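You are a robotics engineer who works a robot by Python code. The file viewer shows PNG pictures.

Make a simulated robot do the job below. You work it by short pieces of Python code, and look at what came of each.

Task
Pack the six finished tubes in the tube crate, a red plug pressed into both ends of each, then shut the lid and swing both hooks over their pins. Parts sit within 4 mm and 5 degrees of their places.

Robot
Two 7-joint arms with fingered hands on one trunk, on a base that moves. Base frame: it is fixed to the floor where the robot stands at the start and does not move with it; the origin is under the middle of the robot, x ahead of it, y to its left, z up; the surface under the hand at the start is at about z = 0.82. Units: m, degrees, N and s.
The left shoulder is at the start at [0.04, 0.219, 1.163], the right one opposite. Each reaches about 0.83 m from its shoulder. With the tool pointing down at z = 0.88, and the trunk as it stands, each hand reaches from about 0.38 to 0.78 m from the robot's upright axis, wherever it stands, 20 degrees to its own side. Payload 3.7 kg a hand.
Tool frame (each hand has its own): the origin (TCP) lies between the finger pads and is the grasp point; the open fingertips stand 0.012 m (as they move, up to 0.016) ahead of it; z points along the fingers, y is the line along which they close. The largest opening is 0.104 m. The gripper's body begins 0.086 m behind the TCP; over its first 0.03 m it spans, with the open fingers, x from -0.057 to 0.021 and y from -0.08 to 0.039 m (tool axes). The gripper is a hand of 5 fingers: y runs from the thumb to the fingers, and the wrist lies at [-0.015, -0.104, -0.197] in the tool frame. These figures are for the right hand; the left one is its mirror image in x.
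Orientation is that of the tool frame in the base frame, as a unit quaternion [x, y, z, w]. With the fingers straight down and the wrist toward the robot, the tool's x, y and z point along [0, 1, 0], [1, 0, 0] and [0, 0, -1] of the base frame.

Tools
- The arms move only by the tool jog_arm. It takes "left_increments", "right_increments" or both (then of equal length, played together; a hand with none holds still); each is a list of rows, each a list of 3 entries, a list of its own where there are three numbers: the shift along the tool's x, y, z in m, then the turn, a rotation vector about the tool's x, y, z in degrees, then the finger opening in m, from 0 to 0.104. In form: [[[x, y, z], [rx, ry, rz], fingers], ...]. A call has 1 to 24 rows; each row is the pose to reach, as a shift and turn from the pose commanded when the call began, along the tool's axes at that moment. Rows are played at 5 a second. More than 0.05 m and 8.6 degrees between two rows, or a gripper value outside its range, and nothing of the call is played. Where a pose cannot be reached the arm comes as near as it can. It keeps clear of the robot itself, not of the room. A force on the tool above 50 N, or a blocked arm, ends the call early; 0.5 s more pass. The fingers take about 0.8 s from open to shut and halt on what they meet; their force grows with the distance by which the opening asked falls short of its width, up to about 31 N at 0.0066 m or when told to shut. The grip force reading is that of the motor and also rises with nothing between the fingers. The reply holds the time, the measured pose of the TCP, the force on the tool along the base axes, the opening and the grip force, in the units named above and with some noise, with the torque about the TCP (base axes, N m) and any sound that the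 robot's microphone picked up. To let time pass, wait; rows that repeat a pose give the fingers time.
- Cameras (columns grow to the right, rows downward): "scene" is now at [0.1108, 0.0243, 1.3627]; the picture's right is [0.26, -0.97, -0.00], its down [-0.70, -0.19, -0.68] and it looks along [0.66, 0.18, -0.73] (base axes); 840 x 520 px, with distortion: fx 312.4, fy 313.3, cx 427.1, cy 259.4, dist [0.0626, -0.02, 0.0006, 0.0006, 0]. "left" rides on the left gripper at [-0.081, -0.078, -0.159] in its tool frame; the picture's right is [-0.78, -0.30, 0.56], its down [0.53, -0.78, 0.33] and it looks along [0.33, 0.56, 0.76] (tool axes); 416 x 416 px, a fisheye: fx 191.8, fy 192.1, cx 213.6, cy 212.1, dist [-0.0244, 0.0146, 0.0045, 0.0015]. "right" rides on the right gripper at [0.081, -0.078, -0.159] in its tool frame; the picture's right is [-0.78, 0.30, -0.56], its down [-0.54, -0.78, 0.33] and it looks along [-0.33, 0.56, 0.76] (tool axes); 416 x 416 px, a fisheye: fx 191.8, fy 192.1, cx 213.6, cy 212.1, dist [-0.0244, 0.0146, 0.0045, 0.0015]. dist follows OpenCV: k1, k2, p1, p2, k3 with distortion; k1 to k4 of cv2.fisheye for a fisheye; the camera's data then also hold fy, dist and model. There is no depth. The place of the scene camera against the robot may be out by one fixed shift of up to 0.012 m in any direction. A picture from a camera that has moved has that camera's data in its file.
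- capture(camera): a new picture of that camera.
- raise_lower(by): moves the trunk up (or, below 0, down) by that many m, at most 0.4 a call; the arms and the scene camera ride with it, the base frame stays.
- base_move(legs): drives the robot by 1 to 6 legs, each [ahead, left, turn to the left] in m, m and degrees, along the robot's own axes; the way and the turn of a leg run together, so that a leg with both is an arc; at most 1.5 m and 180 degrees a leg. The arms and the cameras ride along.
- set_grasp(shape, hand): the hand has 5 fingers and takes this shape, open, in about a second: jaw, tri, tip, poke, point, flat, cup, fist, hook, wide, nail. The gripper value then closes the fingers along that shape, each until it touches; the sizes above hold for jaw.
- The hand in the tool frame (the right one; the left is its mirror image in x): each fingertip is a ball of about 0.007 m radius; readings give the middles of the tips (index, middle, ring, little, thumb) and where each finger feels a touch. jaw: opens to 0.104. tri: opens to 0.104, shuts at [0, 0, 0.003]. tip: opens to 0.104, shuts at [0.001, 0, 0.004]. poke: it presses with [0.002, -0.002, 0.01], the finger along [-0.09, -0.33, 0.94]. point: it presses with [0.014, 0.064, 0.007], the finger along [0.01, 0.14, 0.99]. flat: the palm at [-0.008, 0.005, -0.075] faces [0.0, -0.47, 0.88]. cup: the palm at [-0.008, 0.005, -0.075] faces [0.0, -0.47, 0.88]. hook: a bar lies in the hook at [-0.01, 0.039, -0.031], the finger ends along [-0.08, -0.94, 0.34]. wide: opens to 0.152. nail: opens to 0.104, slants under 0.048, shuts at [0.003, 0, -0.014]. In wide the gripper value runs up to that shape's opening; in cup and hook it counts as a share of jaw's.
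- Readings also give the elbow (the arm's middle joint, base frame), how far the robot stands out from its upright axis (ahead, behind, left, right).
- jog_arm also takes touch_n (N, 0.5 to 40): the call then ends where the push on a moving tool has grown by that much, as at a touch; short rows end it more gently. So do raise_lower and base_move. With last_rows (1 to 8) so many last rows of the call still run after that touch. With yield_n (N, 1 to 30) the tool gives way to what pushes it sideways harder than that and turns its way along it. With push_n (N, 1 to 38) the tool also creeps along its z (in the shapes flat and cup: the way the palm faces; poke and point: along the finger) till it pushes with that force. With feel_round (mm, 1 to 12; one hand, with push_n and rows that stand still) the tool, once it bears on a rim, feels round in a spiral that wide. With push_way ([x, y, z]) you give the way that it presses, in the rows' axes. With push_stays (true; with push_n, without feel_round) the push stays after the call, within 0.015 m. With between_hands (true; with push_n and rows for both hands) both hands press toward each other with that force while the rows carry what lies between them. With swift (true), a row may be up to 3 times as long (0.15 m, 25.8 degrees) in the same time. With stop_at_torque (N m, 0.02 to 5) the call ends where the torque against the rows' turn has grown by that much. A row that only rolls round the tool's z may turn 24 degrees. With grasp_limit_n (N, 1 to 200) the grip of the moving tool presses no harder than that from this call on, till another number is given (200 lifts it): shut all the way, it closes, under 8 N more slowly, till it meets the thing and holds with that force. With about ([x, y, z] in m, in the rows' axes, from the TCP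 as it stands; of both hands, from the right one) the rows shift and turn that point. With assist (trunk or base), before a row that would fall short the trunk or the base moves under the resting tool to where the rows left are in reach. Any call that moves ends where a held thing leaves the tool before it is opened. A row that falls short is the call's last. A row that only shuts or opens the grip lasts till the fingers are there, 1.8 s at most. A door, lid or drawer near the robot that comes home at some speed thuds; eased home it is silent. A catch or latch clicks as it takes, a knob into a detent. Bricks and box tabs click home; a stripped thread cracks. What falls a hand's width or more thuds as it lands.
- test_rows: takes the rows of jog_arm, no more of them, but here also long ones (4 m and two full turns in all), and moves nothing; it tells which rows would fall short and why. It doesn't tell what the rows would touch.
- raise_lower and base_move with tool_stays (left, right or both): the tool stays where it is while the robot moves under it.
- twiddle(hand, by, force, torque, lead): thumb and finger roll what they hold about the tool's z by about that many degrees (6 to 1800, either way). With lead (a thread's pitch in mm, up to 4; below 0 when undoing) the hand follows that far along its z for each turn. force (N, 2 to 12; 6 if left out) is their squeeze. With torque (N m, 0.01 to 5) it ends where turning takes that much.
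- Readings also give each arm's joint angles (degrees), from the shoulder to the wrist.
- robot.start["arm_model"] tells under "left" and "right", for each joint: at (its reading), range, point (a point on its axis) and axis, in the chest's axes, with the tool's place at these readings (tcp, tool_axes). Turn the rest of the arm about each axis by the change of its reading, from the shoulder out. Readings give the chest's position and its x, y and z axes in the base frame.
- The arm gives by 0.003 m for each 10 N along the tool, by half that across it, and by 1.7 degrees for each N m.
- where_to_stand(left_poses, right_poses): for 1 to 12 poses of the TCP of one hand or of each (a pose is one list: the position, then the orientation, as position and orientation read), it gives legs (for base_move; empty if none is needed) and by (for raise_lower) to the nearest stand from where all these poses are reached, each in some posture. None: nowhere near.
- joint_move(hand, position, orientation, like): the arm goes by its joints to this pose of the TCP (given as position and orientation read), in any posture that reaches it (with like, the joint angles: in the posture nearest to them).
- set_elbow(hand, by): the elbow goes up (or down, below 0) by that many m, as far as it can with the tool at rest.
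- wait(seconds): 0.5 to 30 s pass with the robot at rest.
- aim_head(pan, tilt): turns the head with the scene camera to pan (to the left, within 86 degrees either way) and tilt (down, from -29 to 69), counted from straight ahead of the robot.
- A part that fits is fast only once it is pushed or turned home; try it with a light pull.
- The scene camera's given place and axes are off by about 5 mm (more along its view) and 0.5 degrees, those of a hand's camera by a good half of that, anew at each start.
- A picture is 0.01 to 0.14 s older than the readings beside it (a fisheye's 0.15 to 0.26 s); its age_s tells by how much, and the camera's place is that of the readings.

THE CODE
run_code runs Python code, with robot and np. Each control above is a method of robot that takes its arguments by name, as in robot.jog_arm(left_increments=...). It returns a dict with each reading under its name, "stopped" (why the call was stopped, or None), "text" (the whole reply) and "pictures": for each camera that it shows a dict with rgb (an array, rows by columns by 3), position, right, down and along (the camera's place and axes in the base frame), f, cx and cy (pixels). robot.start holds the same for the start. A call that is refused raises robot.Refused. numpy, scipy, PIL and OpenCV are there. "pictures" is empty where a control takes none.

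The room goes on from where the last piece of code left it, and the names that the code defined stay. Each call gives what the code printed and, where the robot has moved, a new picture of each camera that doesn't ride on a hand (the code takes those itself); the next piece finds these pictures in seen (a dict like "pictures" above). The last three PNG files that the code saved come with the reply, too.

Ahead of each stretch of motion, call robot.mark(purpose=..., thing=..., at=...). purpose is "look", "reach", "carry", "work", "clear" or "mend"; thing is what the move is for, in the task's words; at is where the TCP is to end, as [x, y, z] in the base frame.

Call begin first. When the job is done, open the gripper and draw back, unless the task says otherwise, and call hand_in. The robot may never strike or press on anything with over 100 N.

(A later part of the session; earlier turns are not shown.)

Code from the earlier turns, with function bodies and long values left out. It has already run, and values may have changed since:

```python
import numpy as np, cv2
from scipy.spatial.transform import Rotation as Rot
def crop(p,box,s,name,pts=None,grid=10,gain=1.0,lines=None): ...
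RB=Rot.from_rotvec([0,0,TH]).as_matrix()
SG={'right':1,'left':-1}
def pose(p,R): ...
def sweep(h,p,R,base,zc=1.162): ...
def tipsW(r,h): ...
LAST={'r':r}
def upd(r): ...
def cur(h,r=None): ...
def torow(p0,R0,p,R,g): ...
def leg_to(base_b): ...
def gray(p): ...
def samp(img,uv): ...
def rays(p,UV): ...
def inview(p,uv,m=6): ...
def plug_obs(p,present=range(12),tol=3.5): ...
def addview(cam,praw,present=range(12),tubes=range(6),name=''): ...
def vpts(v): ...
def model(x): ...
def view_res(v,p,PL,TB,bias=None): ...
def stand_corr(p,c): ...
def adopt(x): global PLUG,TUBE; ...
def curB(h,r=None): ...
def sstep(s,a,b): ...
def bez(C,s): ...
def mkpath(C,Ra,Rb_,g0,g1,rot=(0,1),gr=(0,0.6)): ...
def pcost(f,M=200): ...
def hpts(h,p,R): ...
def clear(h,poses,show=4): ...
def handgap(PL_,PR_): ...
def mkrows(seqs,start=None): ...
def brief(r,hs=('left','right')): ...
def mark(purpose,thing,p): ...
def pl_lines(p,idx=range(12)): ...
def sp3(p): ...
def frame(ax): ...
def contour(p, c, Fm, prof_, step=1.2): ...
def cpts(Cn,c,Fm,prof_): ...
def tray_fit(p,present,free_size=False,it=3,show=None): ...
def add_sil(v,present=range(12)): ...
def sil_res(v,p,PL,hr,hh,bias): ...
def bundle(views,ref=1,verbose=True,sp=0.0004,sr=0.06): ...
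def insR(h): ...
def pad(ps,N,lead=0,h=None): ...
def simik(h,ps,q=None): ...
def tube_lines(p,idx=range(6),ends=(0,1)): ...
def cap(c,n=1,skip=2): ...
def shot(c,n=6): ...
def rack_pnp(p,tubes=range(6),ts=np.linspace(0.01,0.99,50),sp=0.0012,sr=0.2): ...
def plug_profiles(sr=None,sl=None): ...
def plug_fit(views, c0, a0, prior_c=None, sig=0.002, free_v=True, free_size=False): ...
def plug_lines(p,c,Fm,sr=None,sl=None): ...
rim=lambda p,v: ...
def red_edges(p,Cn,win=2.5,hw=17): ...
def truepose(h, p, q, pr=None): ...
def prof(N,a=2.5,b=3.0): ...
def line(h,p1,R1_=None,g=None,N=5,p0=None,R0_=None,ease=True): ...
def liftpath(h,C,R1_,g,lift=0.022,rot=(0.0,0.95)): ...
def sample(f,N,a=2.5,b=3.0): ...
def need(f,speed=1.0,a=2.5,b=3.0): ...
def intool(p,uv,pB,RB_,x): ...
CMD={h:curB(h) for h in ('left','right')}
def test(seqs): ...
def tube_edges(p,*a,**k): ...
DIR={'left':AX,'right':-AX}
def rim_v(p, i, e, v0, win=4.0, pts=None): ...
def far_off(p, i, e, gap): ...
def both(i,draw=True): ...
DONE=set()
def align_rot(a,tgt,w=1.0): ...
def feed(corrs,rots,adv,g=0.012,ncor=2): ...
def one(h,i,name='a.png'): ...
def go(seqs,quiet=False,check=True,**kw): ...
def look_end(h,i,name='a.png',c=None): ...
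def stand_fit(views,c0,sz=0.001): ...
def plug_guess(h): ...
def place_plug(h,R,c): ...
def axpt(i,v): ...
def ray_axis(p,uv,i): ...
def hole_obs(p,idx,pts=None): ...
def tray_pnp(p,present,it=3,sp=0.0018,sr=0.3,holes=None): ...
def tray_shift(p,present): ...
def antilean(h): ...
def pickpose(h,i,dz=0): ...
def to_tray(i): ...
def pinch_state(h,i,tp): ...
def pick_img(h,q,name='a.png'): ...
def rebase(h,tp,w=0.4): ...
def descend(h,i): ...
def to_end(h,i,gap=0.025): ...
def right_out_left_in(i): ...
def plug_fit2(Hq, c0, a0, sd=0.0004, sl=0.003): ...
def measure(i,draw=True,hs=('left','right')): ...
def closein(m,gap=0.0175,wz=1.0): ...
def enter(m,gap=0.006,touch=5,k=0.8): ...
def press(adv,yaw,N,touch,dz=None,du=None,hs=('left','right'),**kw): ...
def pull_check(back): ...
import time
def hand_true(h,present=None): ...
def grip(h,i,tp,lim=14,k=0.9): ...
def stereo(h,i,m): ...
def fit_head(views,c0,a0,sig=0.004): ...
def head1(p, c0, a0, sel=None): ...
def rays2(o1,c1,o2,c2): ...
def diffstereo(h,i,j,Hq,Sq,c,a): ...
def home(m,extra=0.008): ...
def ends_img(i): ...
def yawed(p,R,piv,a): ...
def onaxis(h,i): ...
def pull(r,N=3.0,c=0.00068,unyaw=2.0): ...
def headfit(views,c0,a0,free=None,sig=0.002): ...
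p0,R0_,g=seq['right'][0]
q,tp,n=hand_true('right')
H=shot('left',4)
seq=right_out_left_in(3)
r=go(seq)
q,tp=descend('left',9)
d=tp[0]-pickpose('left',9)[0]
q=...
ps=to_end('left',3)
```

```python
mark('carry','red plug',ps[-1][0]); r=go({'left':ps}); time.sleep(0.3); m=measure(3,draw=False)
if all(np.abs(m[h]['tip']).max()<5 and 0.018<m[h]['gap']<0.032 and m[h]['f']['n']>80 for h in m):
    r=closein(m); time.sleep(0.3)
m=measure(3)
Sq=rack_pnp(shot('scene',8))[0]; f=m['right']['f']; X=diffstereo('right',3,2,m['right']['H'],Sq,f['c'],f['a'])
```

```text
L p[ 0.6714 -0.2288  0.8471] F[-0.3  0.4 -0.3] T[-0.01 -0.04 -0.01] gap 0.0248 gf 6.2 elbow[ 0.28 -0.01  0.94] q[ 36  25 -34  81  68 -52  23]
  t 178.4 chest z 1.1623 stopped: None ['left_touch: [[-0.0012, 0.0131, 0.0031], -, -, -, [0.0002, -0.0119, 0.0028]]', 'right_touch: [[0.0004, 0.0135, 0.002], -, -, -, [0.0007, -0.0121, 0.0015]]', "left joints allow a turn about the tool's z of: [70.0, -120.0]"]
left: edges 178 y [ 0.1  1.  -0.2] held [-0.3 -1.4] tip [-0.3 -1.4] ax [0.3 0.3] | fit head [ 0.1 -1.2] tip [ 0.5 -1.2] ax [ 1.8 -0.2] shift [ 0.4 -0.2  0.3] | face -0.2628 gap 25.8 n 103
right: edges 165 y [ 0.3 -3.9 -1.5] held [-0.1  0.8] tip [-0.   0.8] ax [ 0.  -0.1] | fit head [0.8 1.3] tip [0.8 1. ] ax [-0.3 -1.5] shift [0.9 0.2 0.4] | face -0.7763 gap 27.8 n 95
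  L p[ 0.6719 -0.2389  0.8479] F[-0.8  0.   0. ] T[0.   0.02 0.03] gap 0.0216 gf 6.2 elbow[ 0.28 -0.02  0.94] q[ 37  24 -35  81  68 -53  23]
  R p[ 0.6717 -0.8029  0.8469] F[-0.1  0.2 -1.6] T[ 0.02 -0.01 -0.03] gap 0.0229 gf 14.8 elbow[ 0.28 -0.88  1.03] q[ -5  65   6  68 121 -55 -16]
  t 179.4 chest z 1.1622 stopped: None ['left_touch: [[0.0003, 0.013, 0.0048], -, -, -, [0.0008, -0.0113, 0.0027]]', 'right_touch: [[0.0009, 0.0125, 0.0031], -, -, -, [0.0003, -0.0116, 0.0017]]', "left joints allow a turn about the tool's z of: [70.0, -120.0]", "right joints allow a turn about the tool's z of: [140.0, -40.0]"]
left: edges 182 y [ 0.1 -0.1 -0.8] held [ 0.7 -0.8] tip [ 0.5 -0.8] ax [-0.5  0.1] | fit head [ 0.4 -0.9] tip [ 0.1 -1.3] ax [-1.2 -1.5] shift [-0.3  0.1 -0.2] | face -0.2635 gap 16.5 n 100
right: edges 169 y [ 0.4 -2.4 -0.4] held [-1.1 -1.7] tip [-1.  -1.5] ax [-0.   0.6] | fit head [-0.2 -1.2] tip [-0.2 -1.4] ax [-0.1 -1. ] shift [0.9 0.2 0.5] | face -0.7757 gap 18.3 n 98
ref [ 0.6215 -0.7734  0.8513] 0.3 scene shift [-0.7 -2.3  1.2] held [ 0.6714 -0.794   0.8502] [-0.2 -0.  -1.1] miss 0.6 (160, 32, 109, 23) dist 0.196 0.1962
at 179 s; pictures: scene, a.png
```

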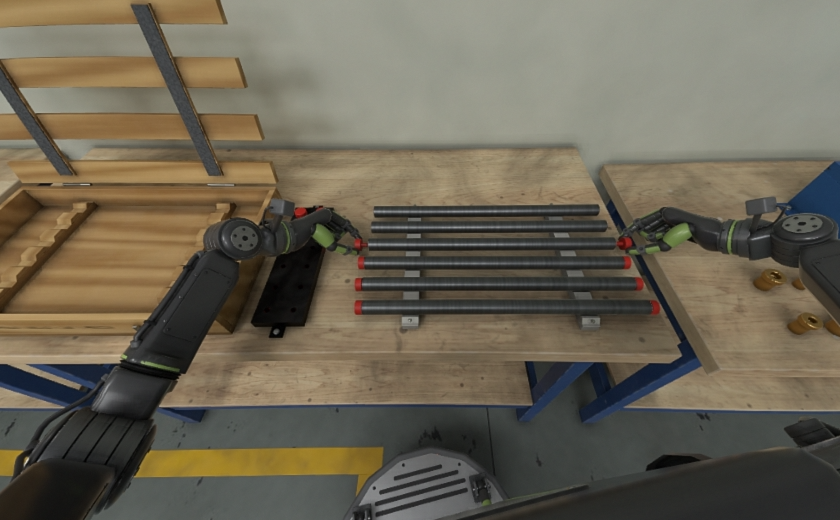

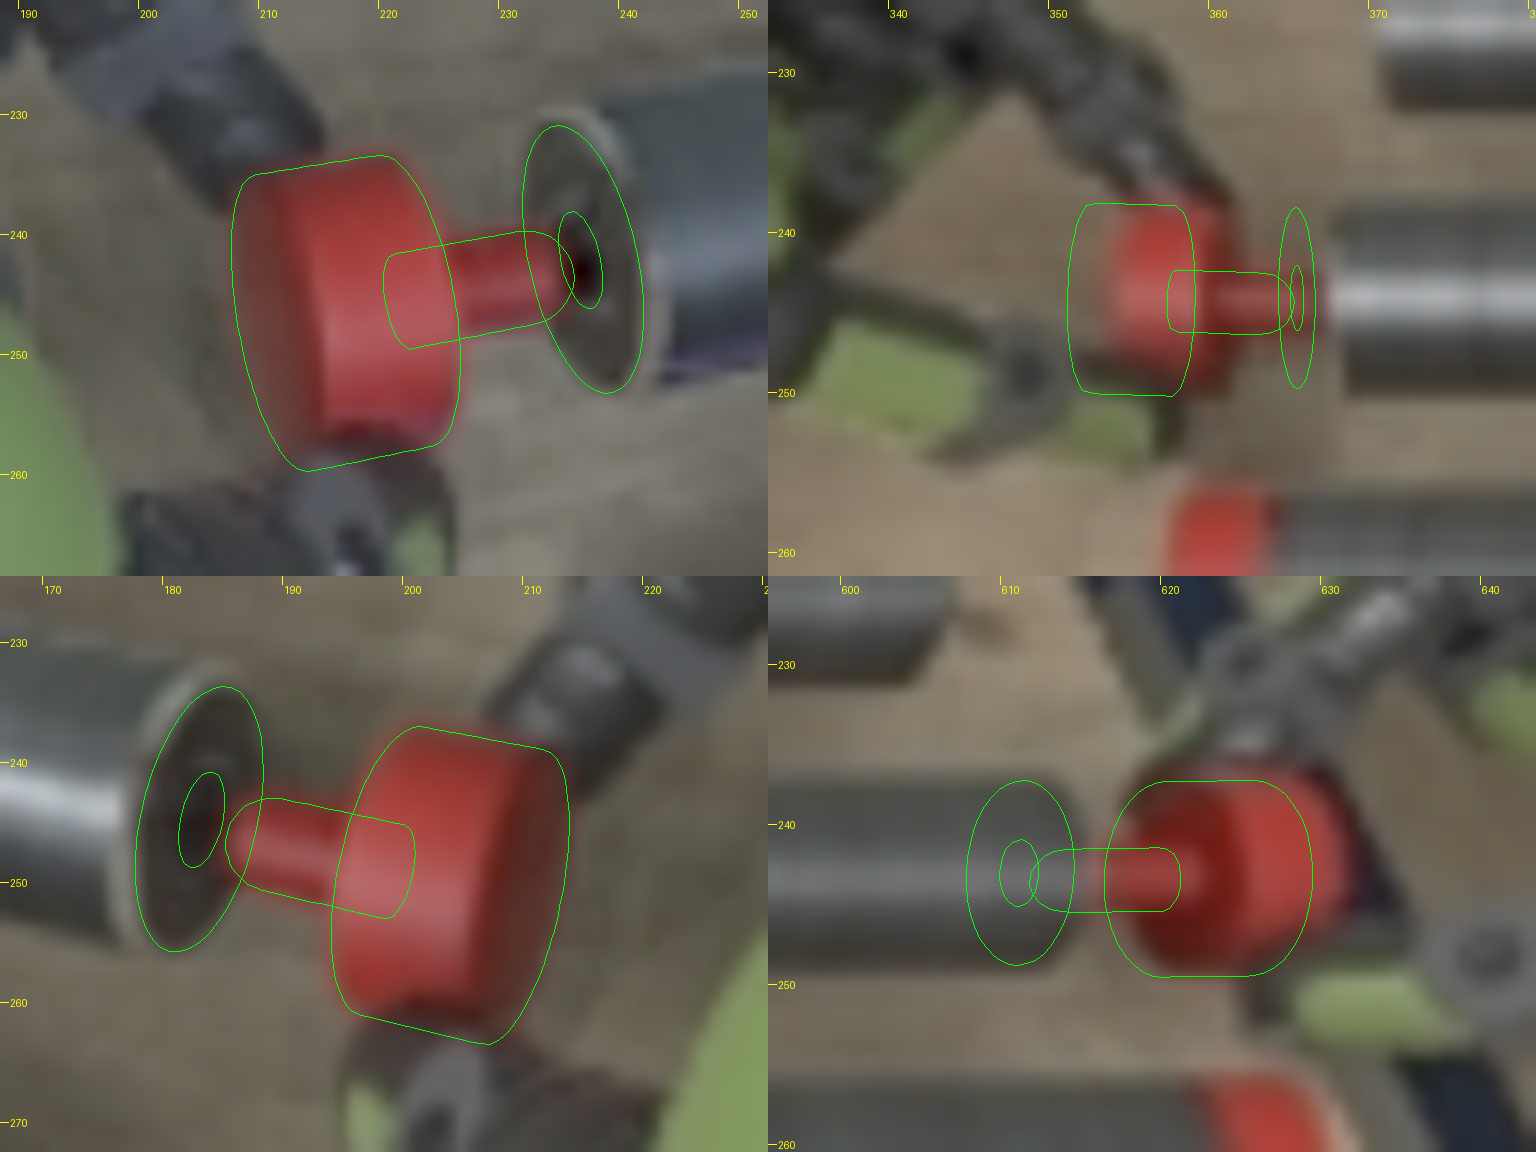

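```python
r=enter(m,gap=0.007,touch=4.5,k=0.65); time.sleep(0.3); m=measure(3)
```

```text
L p[ 0.6727 -0.2446  0.8503] F[ 0.2  3.5 -0.5] T[ 0.02 -0.    0.02] gap 0.0216 gf 14.4 elbow[ 0.29 -0.02  0.94] q[ 37  23 -35  82  67 -53  24]
  R p[ 0.6731 -0.7919  0.8478] F[ 1.7 -2.9 -0.5] T[-0.01  0.04 -0.02] gap 0.0229 gf 14.1 elbow[ 0.28 -0.89  1.03] q[ -6  65   6  71 120 -53 -15]
  t 181.2 chest z 1.1627 stopped: None ['left_touch: [[-0.0006, 0.0128, 0.0033], -, -, -, [0.0014, -0.013, 0.0021]]', 'right_touch: [[0.0017, 0.0138, 0.003], -, -, -, [0.0002, -0.012, 0.0024]]', "left joints allow a turn about the tool's z of: [70.0, -120.0]", "right joints allow a turn about the tool's z of: [140.0, -50.0]"]
left: edges 182 y [ 0.   0.8 -0. ] held [ 1.  -0.5] tip [ 0.8 -0.5] ax [-0.5 -0. ] | fit head [ 0.8 -0.7] tip [ 0.1 -0.4] ax [-3.2  1.7] shift [-0.2  0.3 -0.2] | face -0.2636 gap 9.6 n 70
right: edges 168 y [ 0.4 -4.1 -1. ] held [-0.8 -0.6] tip [-0.7 -0.5] ax [0.  0.6] | fit head [ 0.1 -0.4] tip [ 0.  -0.8] ax [-0.5 -1.8] shift [ 0.9 -0.4  0.2] | face -0.7756 gap 9.4 n 85
at 181 s; pictures: scene, a.png
```

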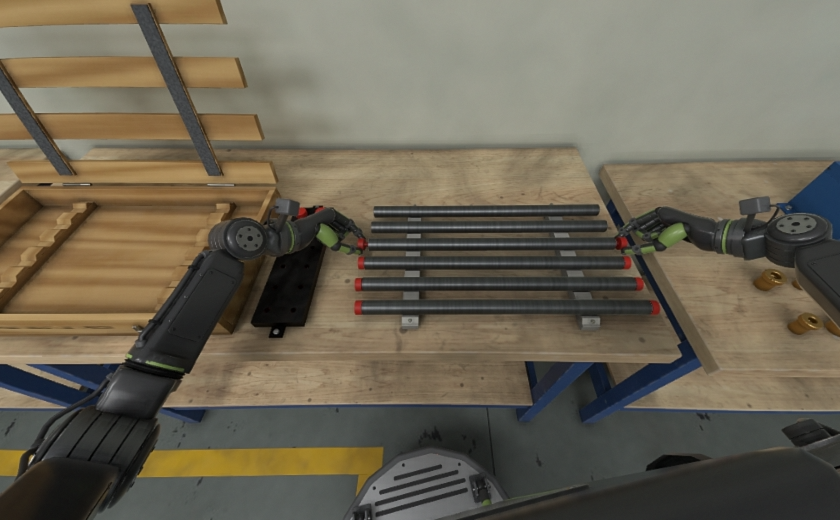

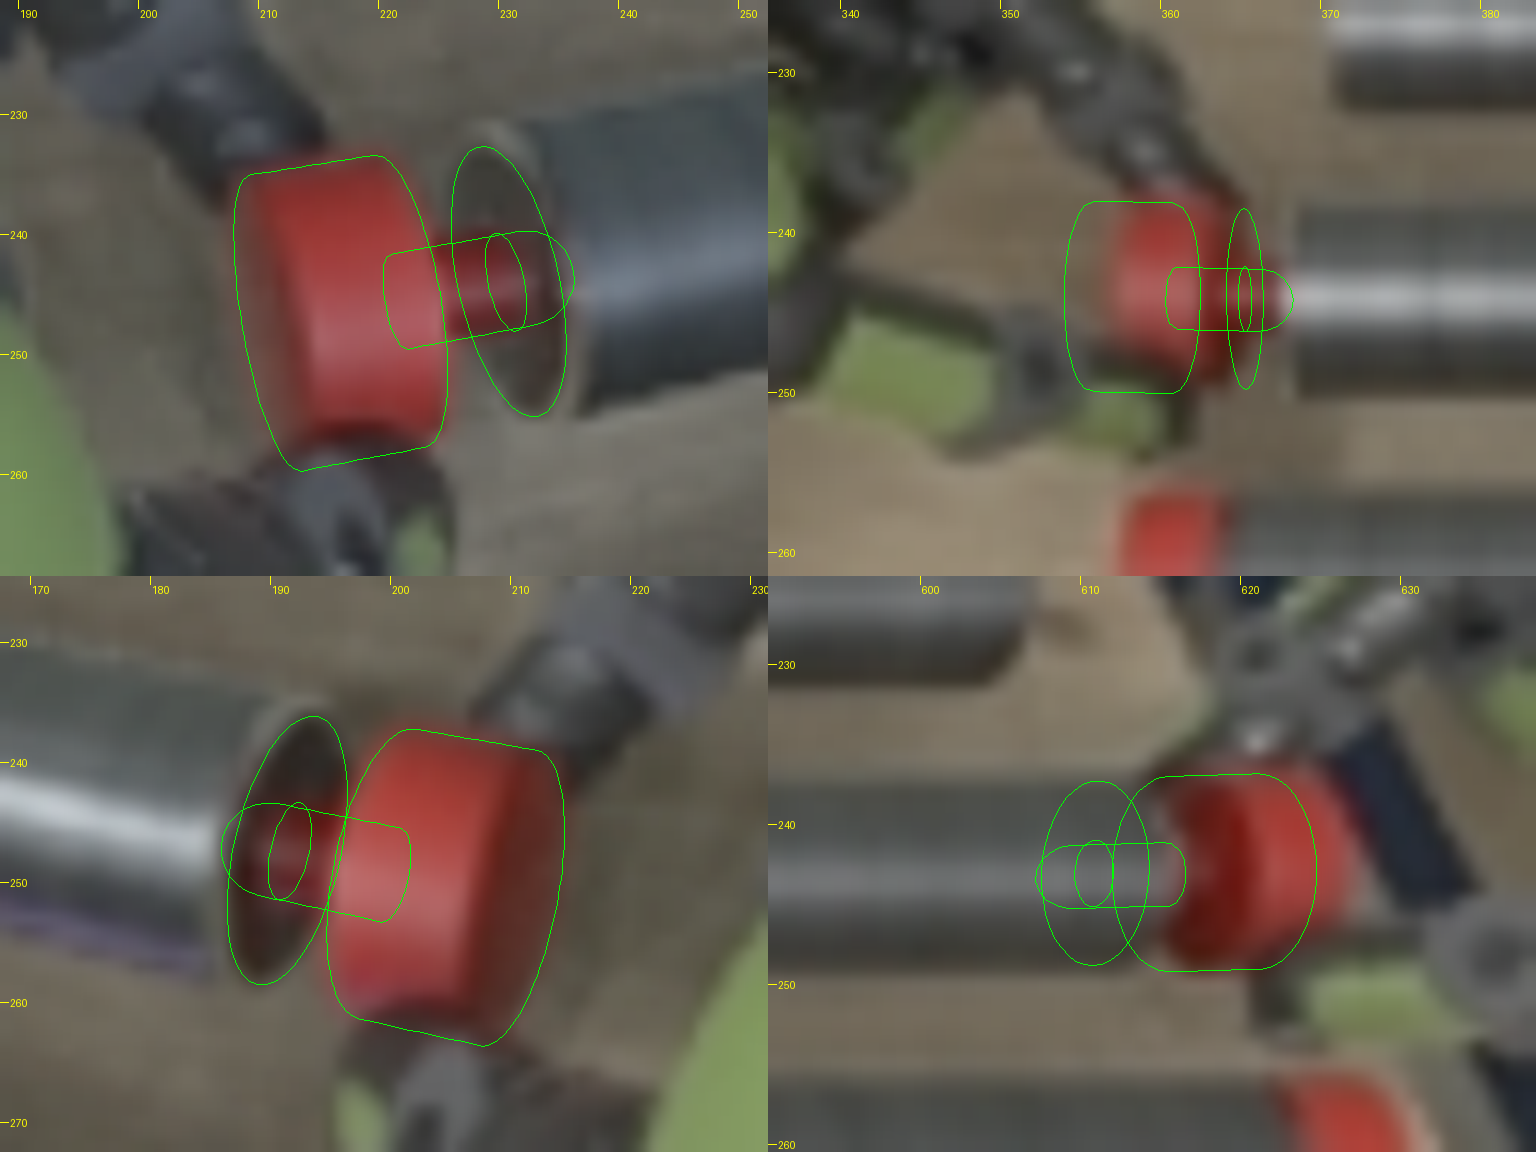

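```python
def home(m,extra=0.0075,yaw=(4,3.5),lim=25):
    adv={h:m[h]['gap']+extra for h in m}
    mark('work','red plug',CMD['right'][0]+DIR['right']*adv['right'])
    return press(adv,{'left':yaw[0],'right':yaw[1]},8,19,grasp_limit_n=lim)
r=home(m); time.sleep(0.3); ends_img(3)
```

```text
L p[ 0.6723 -0.2544  0.8508] F[ 0.6 19.  -0.1] T[0.02 0.05 0.18] gap 0.0196 gf 25.2 elbow[ 0.28 -0.03  0.93] q[ 35  22 -35  86  58 -51  34]
  R p[ 0.6722 -0.7809  0.8482] F[ -2.9 -17.1   1.1] T[-0.04  0.04 -0.11] gap 0.0198 gf 24.9 elbow[ 0.27 -0.89  1.03] q[-12  65   9  77 118 -46  -8]
  t 183.3 chest z 1.1612 stopped: None ['left_touch: [[0.0003, 0.0127, 0.0034], -, -, -, [0.0049, -0.0112, 0.0024]]', 'right_touch: [[0.0007, 0.0141, 0.0029], -, -, -, [-0.0019, -0.0115, 0.001]]', "left joints allow a turn about the tool's z of: [80.0, -130.0]", "right joints allow a turn about the tool's z of: [140.0, -60.0]", 'heard: snap']
at 183 s; pictures: scene, a.png
```

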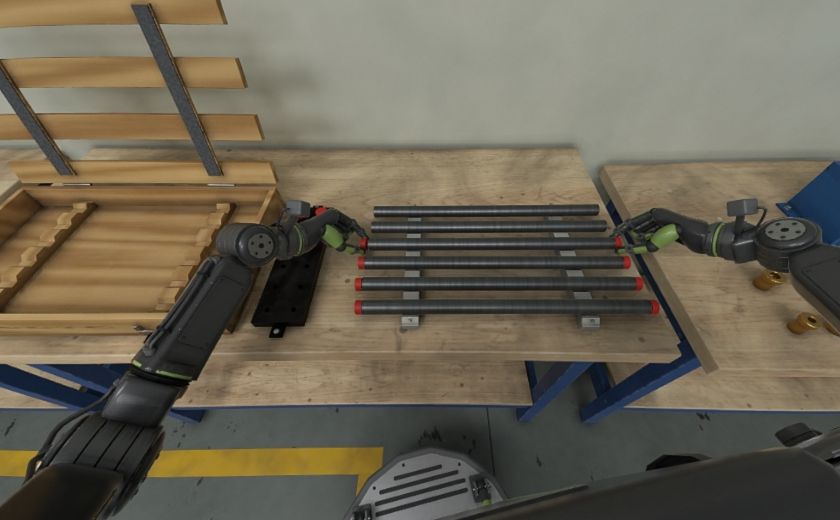

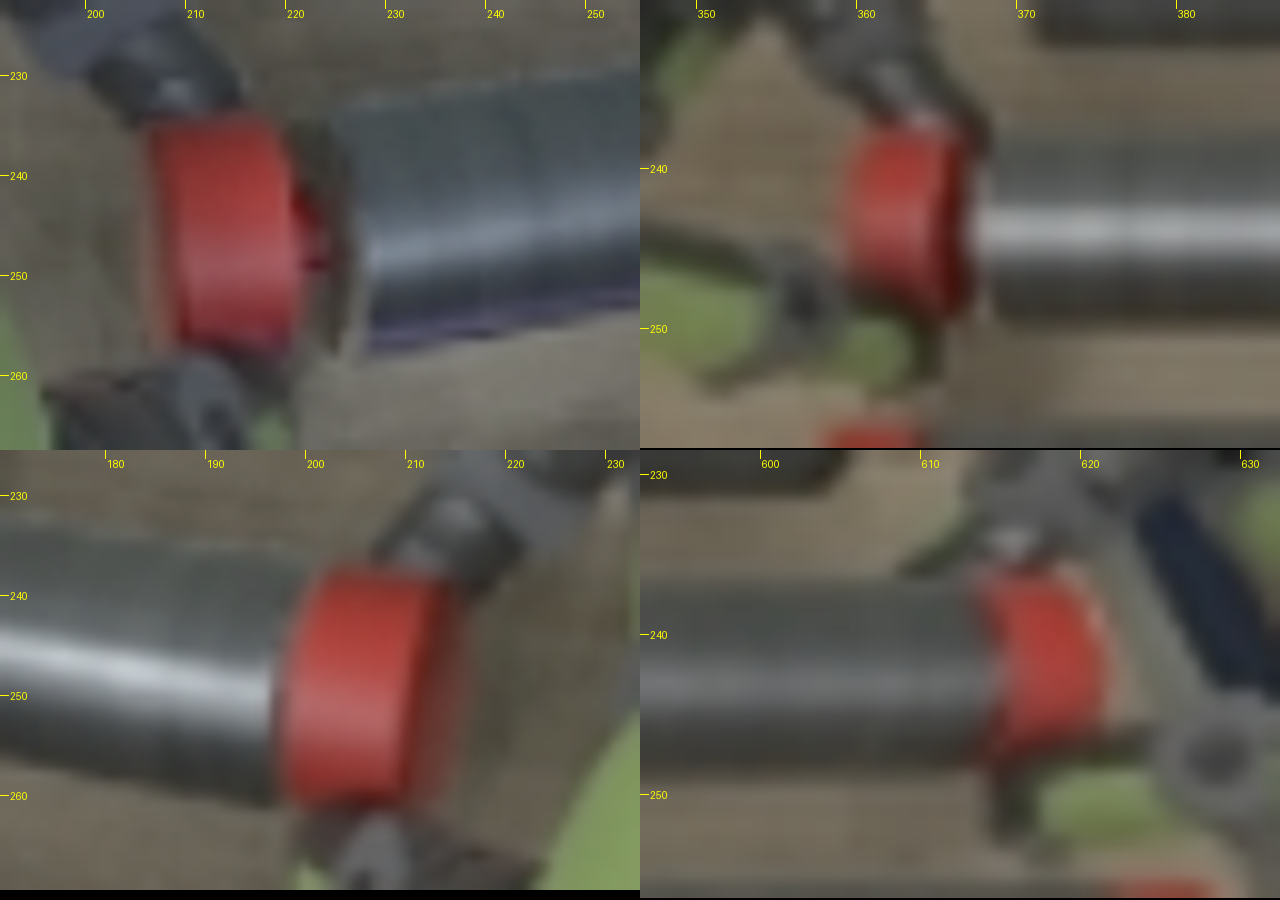

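```python
mark('work','red plug',CMD['left'][0]+DIR['left']*0.003)
r=press({'left':0.003,'right':0.0005},{'left':5,'right':0},5,7); time.sleep(0.3); ends_img(3); print(r['left_fingertips'][::4])
```

```text
L p[ 0.6718 -0.2583  0.8513] F[ 1.2 14.8  1. ] T[ 0.04 -0.02  0.16] gap 0.0195 gf 25.1 elbow[ 0.27 -0.04  0.92] q[ 33  22 -35  90  49 -51  43]
  R p[ 0.6723 -0.7806  0.8483] F[ -1.9 -15.7   1.3] T[-0.04  0.04 -0.14] gap 0.0195 gf 24.8 elbow[ 0.27 -0.89  1.03] q[-12  65   9  78 118 -46  -8]
  t 184.6 chest z 1.1612 stopped: None ['left_touch: [[0.0001, 0.0132, 0.0024], -, -, -, [0.0075, -0.0112, 0.0015]]', 'right_touch: [[0.0004, 0.0131, 0.0032], -, -, -, [-0.0029, -0.0105, 0.0011]]', "left joints allow a turn about the tool's z of: [100.0, -130.0]", "right joints allow a turn about the tool's z of: [140.0, -60.0]", 'heard: snap']
[[-0.0014, 0.0173, 0.0032], [0.0078, -0.0152, 0.0011]]
at 185 s; pictures: scene, a.png
```

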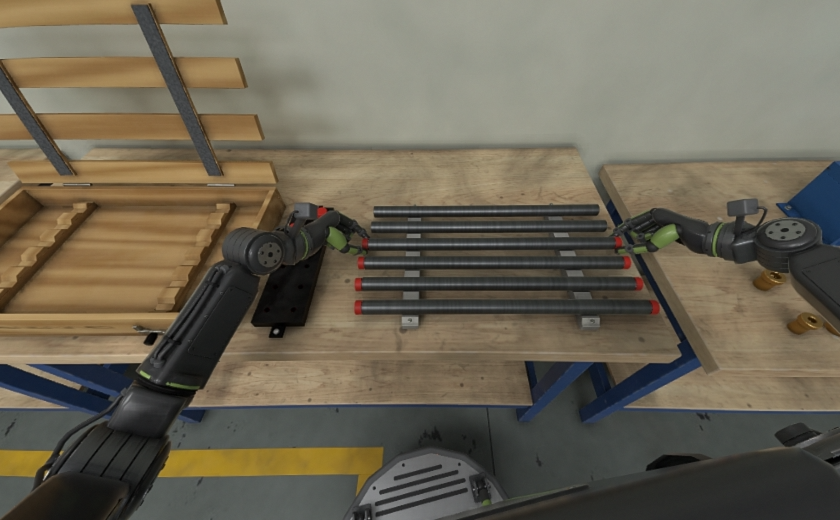

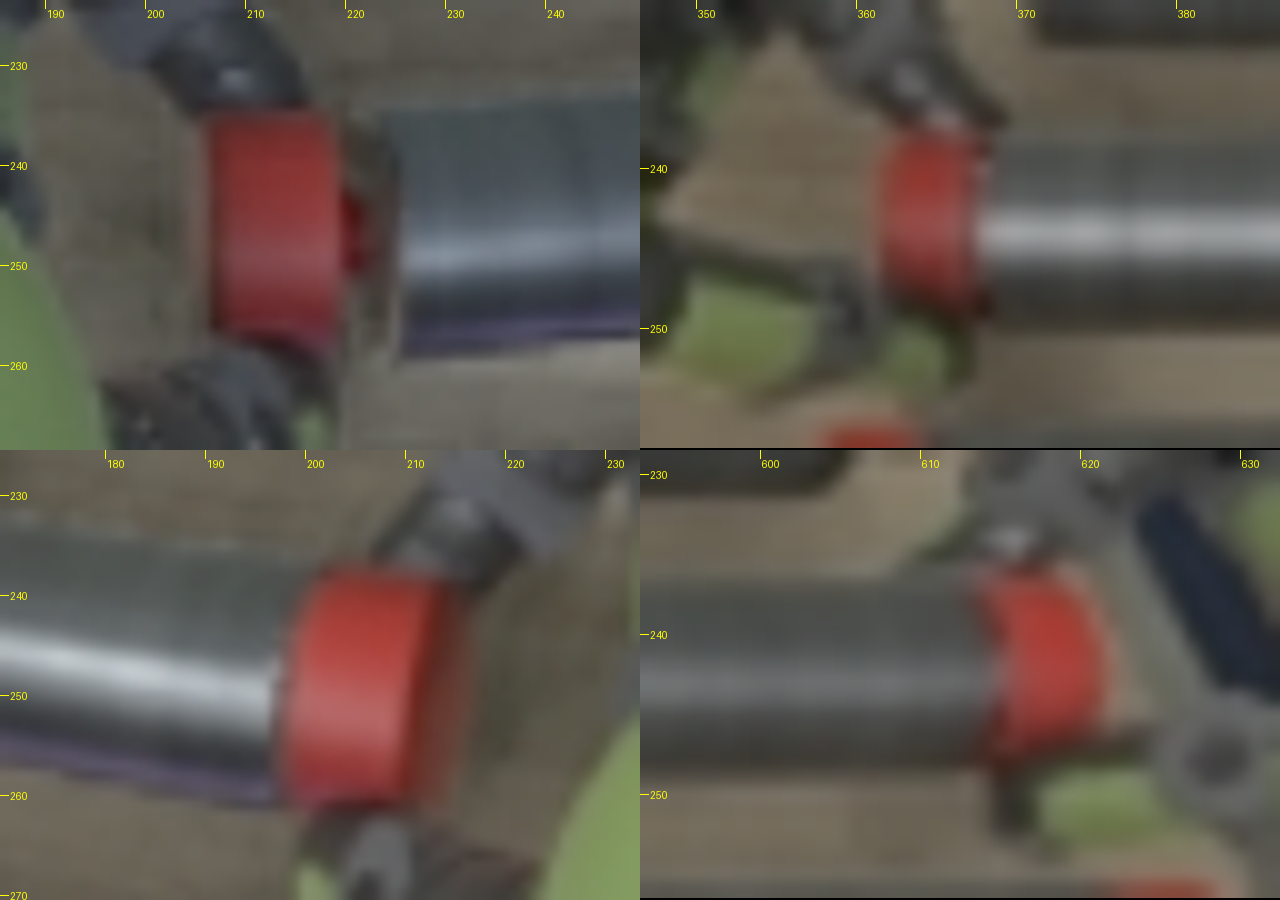

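```python
time.sleep(0.3); ends_img(3); print(cap('left',1).get('age_s'))
```

```text
0.206
at 185 s; pictures: a.png
```

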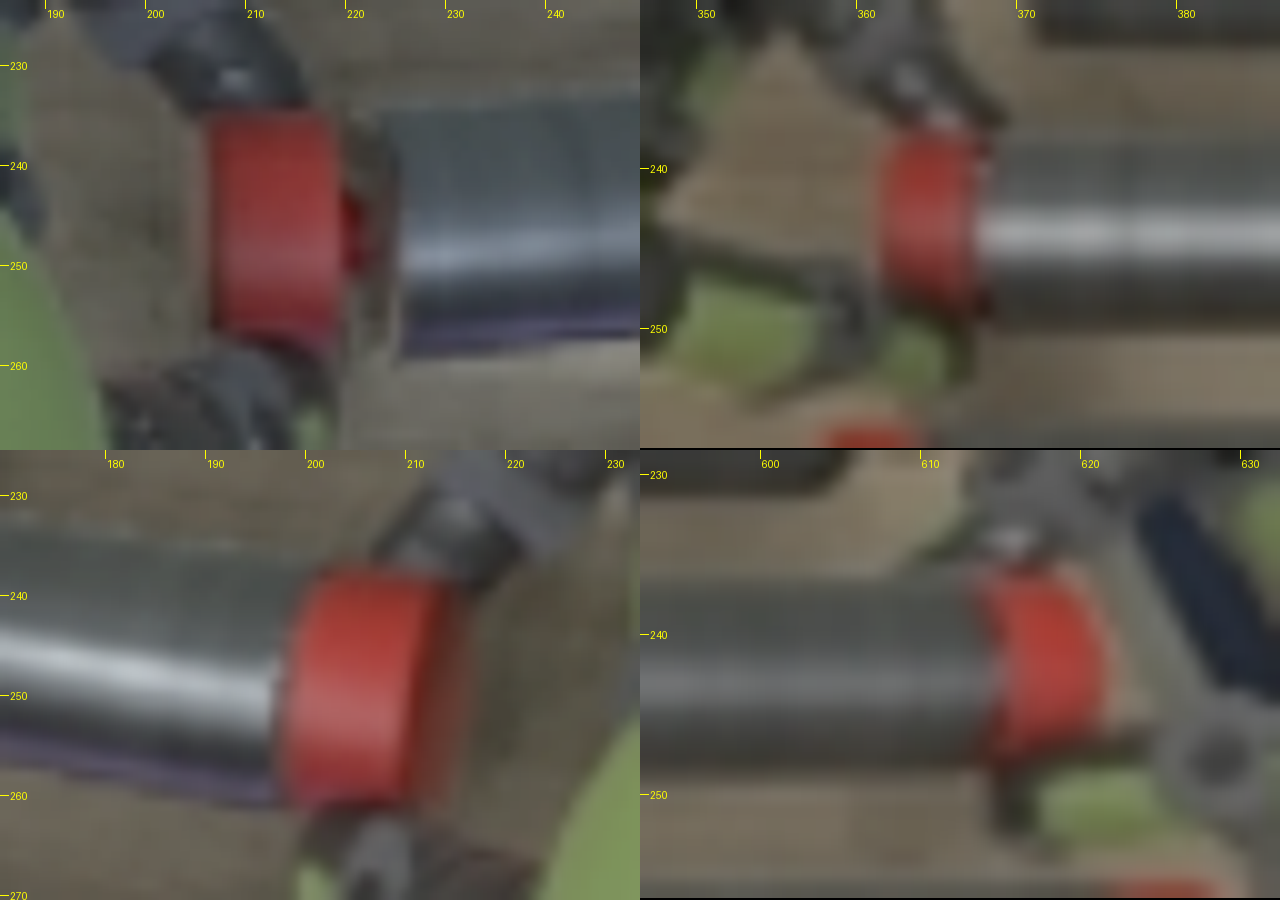

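```python
def pull(r,N=2.3,c={'left':0.00068,'right':0.00058},unyaw={'left':2,'right':2},first=0.0):
    seq={}
    for h in ('left','right'):
        F=abs((RB.T@np.array(r[h+'_wrist_force']))[1]); b=(F+N)*c[h]
        p0,R0_=CMD[h]; seq[h]=[(p0+DIR[h]*first,R0_,0.012)] if first else []
        for s in (0.3,0.62,0.9,1):
            p_,R_=yawed(p0,R0_,p0+DIR[h]*0.005,SG[h]*unyaw[h]*s); seq[h].append((p_-DIR[h]*b*s,R_,0.012))
    mark('work','red plug',seq['right'][-1][0])
    return go(seq)
r=pull(r,unyaw={'left':5,'right':2},first=0.0015); ends_img(3)
```

```text
L p[ 0.6709 -0.2565  0.8494] F[2.7 1.9 0.4] T[-0.01 -0.03  0.14] gap 0.0196 gf 24.9 elbow[ 0.27 -0.03  0.93] q[ 35  23 -35  86  59 -51  33]
  R p[ 0.6713 -0.7831  0.8478] F[ 2.6 -0.4  1. ] T[ 0.01  0.02 -0.07] gap 0.0194 gf 25.0 elbow[ 0.27 -0.89  1.03] q[-10  64   8  75 119 -50 -12]
  t 185.9 chest z 1.1615 stopped: None ['left_touch: [[-0.0008, 0.0127, 0.0037], -, -, -, [0.0041, -0.0109, 0.0024]]', 'right_touch: [[0.0014, 0.0141, 0.0035], -, -, -, [-0.0008, -0.0105, 0.0026]]', "left joints allow a turn about the tool's z of: [80.0, -130.0]", "right joints allow a turn about the tool's z of: [140.0, -50.0]"]
at 186 s; pictures: scene, a.png
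```

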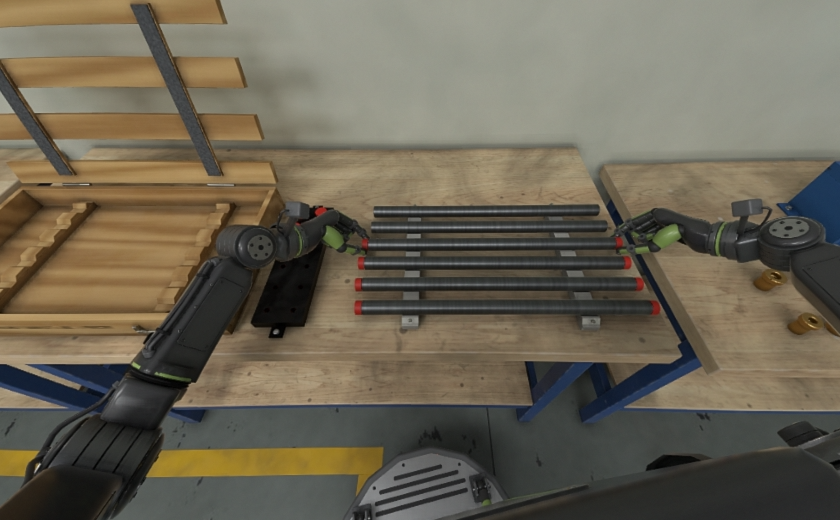

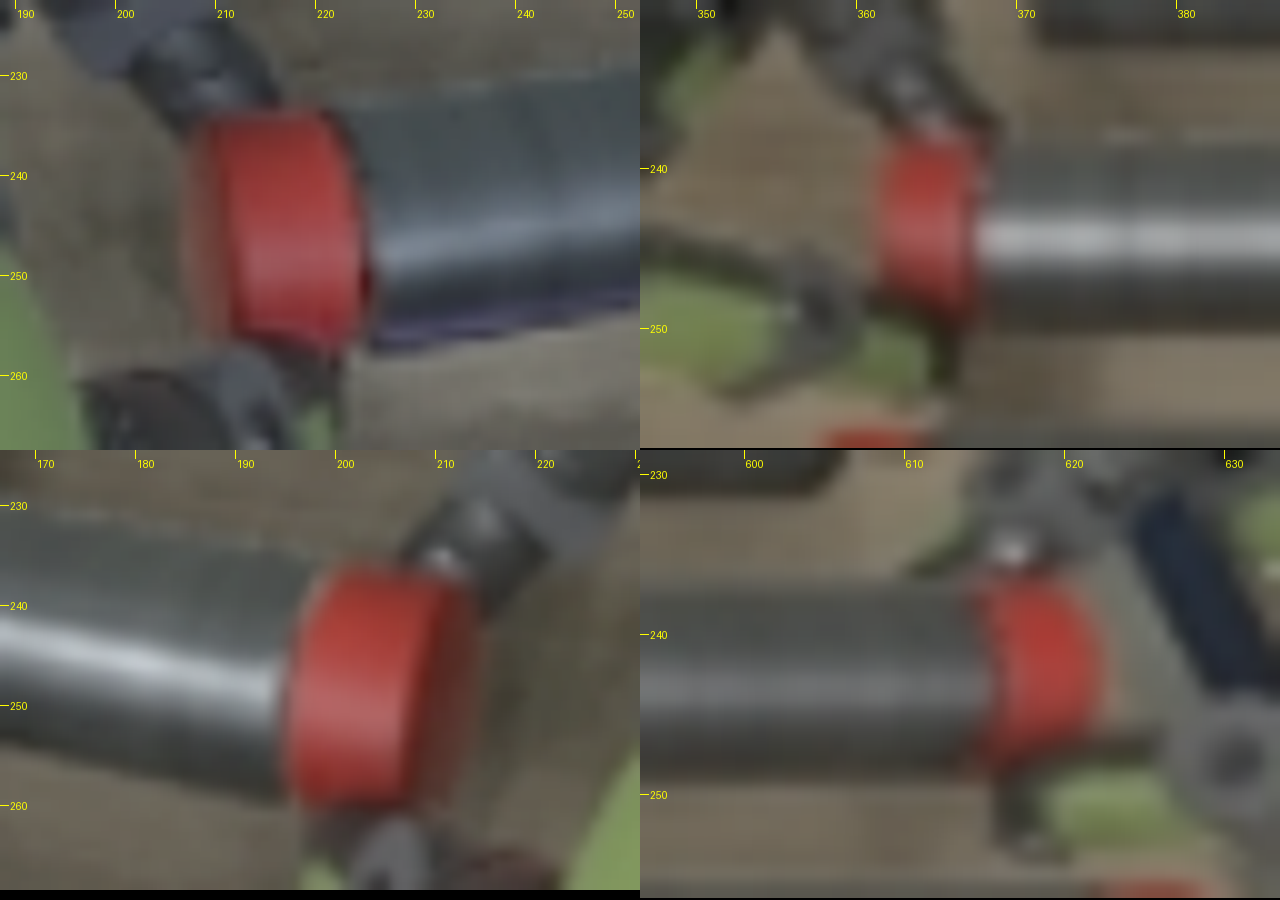

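```python
seq={}
for h,b in (('left',0.003),('right',0.002)):
    p0,R0_=CMD[h]; seq[h]=[]
    for s in (0.6,1):
        p_,R_=yawed(p0,R0_,p0+DIR[h]*0.005,SG[h]*1.0*s); seq[h].append((p_-DIR[h]*b*s,R_,0.012))
mark('work','red plug',seq['right'][-1][0]); r=go(seq,grasp_limit_n=14); ends_img(3)
```

```text
L p[ 0.6701 -0.2549  0.8499] F[ 2.6 -3.3  0.9] T[-0.03 -0.09  0.05] gap 0.0193 gf 14.4 elbow[ 0.28 -0.03  0.93] q[ 35  23 -35  85  62 -51  30]
  R p[ 0.6706 -0.7841  0.8471] F[2.5 2.8 0.5] T[ 0.02 -0.01 -0.02] gap 0.0204 gf 14.0 elbow[ 0.28 -0.89  1.02] q[ -8  64   7  73 119 -52 -13]
  t 186.9 chest z 1.1616 stopped: None ['left_touch: [[0.0004, 0.0144, 0.0041], -, -, -, [0.0037, -0.0113, 0.0015]]', 'right_touch: [[0.0012, 0.013, 0.0032], -, -, -, [0.0003, -0.0124, 0.0019]]', "left joints allow a turn about the tool's z of: [80.0, -130.0]", "right joints allow a turn about the tool's z of: [140.0, -50.0]"]
at 187 s; pictures: scene, a.png
```

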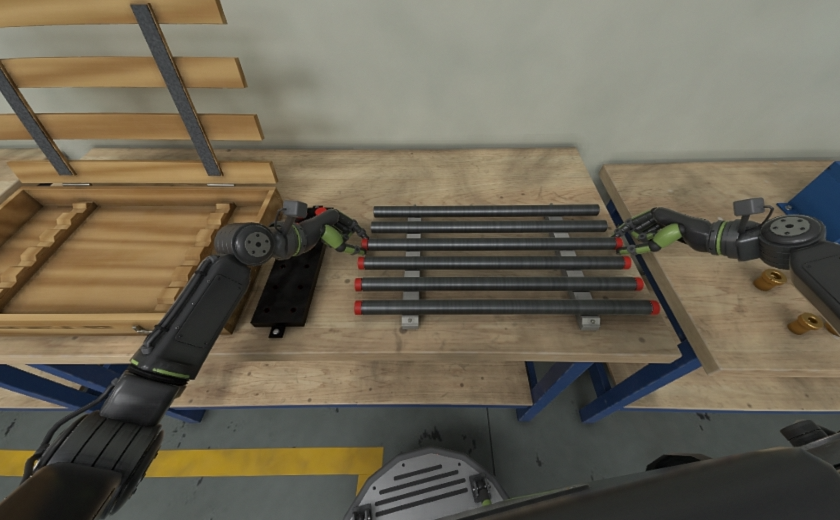

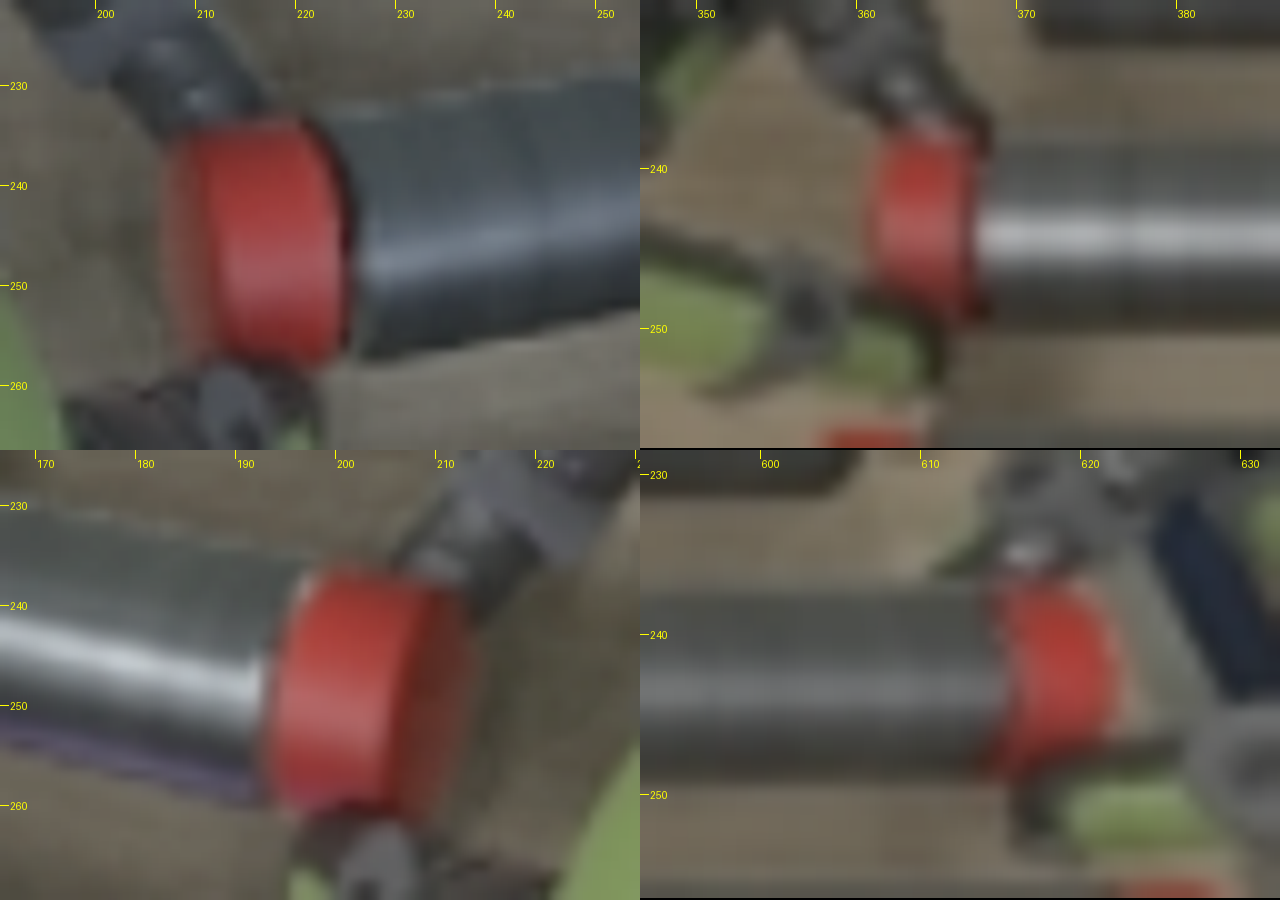

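```python
mark('work','red plug',CMD['left'][0]+DIR['left']*0.0135)
r=press({'left':0.0145,'right':0.0105},{'left':5,'right':2},6,20,grasp_limit_n=20); ends_img(3); print(r['left_fingertips'][::4])
```

```text
L p[ 0.6701 -0.2574  0.8503] F[ 0.3 13.9  0. ] T[0.01 0.1  0.26] gap 0.0211 gf 19.9 elbow[ 0.27 -0.03  0.92] q[ 33  22 -35  89  51 -51  42]
  R p[ 0.6717 -0.7799  0.848 ] F[ -0.1 -12.3   1.5] T[-0.01 -0.02 -0.1 ] gap 0.0204 gf 20.2 elbow[ 0.27 -0.89  1.03] q[-11  65   9  76 118 -48 -10]
  t 188.5 chest z 1.1625 stopped: None ['left_touch: [[-0.0074, 0.0121, 0.0034], -, -, -, [0.0075, -0.0097, 0.0007]]', 'right_touch: [[-0.0001, 0.013, 0.0026], -, -, -, [-0.0026, -0.0107, 0.001]]', "left joints allow a turn about the tool's z of: [90.0, -130.0]", "right joints allow a turn about the tool's z of: [140.0, -60.0]"]
[[-0.0076, 0.0159, 0.0034], [0.0093, -0.0143, 0.0006]]
at 189 s; pictures: scene, a.png
```

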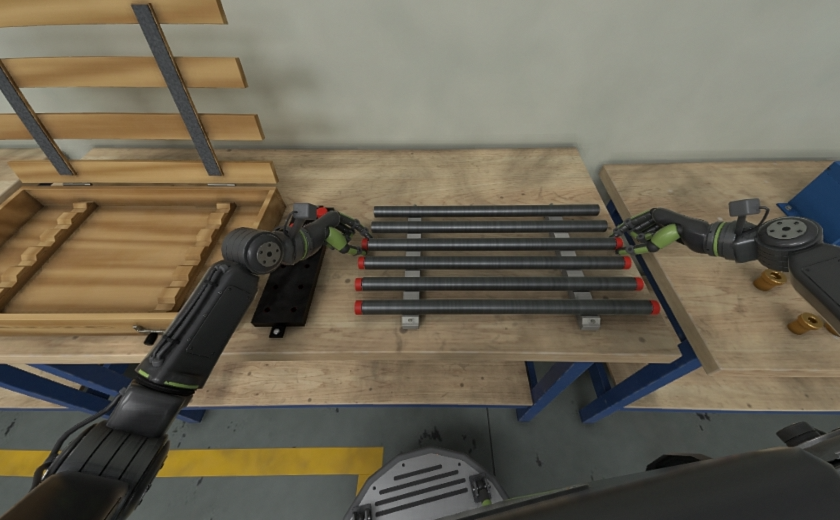

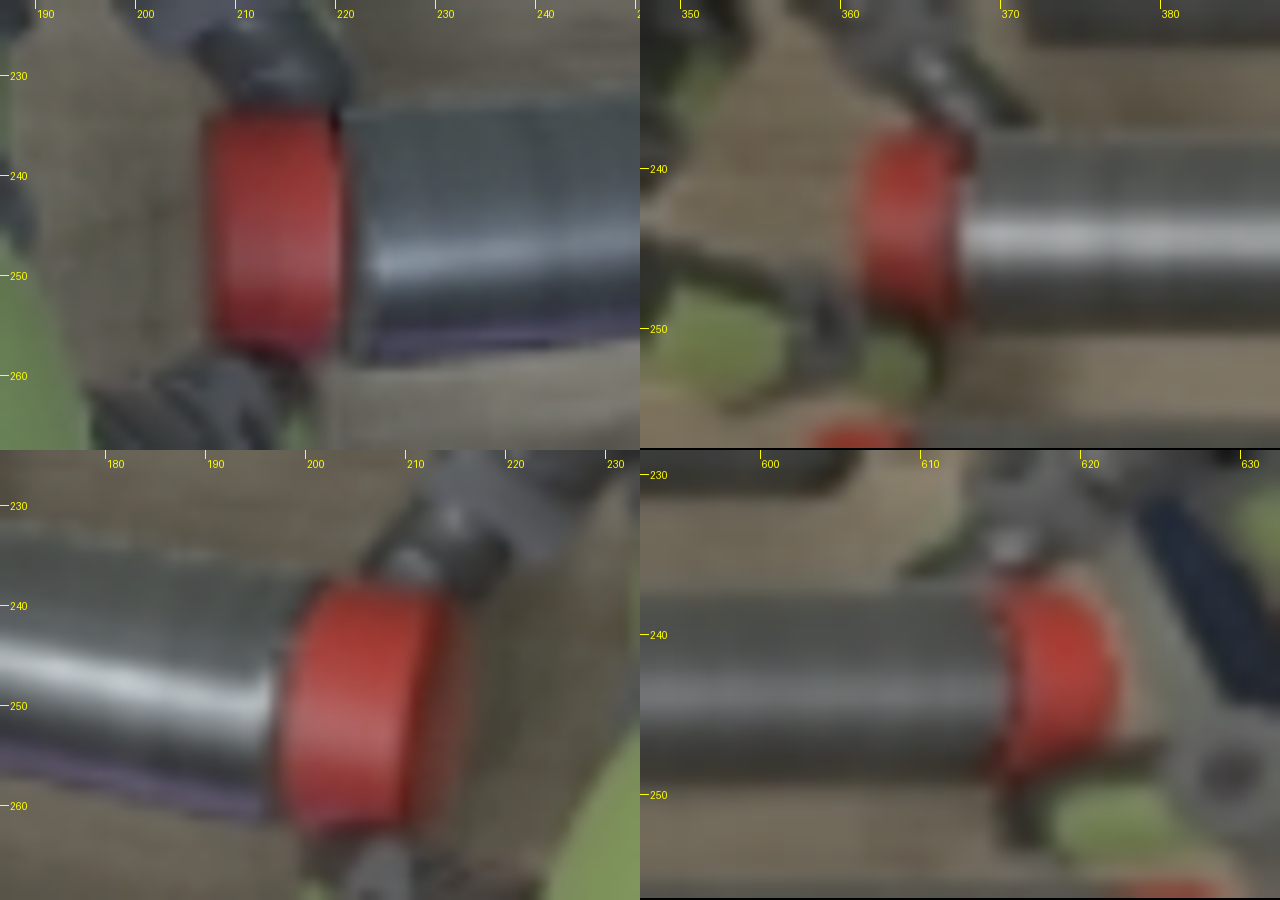

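```python
pL,RL=CMD['left']; pR,RR=CMD['right']
print(np.degrees(Rot.from_matrix(RL@insR('left').T).as_rotvec()),np.degrees(Rot.from_matrix(RR@insR('right').T).as_rotvec()))
p2,R2=yawed(pL,RL,pL+DIR['left']*0.005,-6); p2R,R2R=yawed(pR,RR,pR+DIR['right']*0.005,2)
seq={'right':[(pR-DIR['right']*0.004,RR,0.012)]+[(p2R-DIR['right']*0.0065,R2R,0.012)]*4,
     'left':[(pL-DIR['left']*0.005,RL,0.012),(pL-DIR['left']*0.009,RL,0.012),(pL-DIR['left']*0.009,RL,0.033),(p2-DIR['left']*0.0105,R2,0.033),(p2-DIR['left']*0.011,R2,0.033)]}
mark('mend','red plug',seq['left'][-1][0]); r=go(seq,grasp_limit_n=14); ends_img(3)
cL,tpL,HqL,dL=onaxis('left',3); cR,tpR,HqR,dR=onaxis('right',3); print(cL[1]-cR[1])
```

```text
[-0.162  -0.0104  7.4225] [ 0.8933 -0.0173 -2.34  ]
  R p[ 0.6718 -0.7831  0.8471] F[-0.  -3.6  0.5] T[-0.01  0.02 -0.02] gap 0.0204 gf 13.6 elbow[ 0.28 -0.88  1.03] q[ -7  64   7  73 119 -52 -12]
  L p[ 0.6705 -0.256   0.8495] F[-0.8  0.   0.1] T[ 0.01 -0.01  0.01] gap 0.0321 gf 0.2 elbow[ 0.28 -0.03  0.93] q[ 36  23 -36  84  62 -52  30]
  t 190.6 chest z 1.162 stopped: None ['right_touch: [[0.0024, 0.0116, 0.0039], -, -, -, [-0.001, -0.0123, 0.0014]]', "left joints allow a turn about the tool's z of: [80.0, -130.0]", "right joints allow a turn about the tool's z of: [140.0, -50.0]"]
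left underside v -0.2623 miss 0.2 n 127 pinch: below top 7.0 side(u) 1.3 deep 1.8 rot [-0.   0.1  1.6]
right underside v -0.775 miss 0.5 n 113 pinch: below top 4.2 side(u) 0.5 deep 3.7 rot [ 0.7  0.4 -0.8]
0.5126859695538821
at 191 s; pictures: scene, a.png
```

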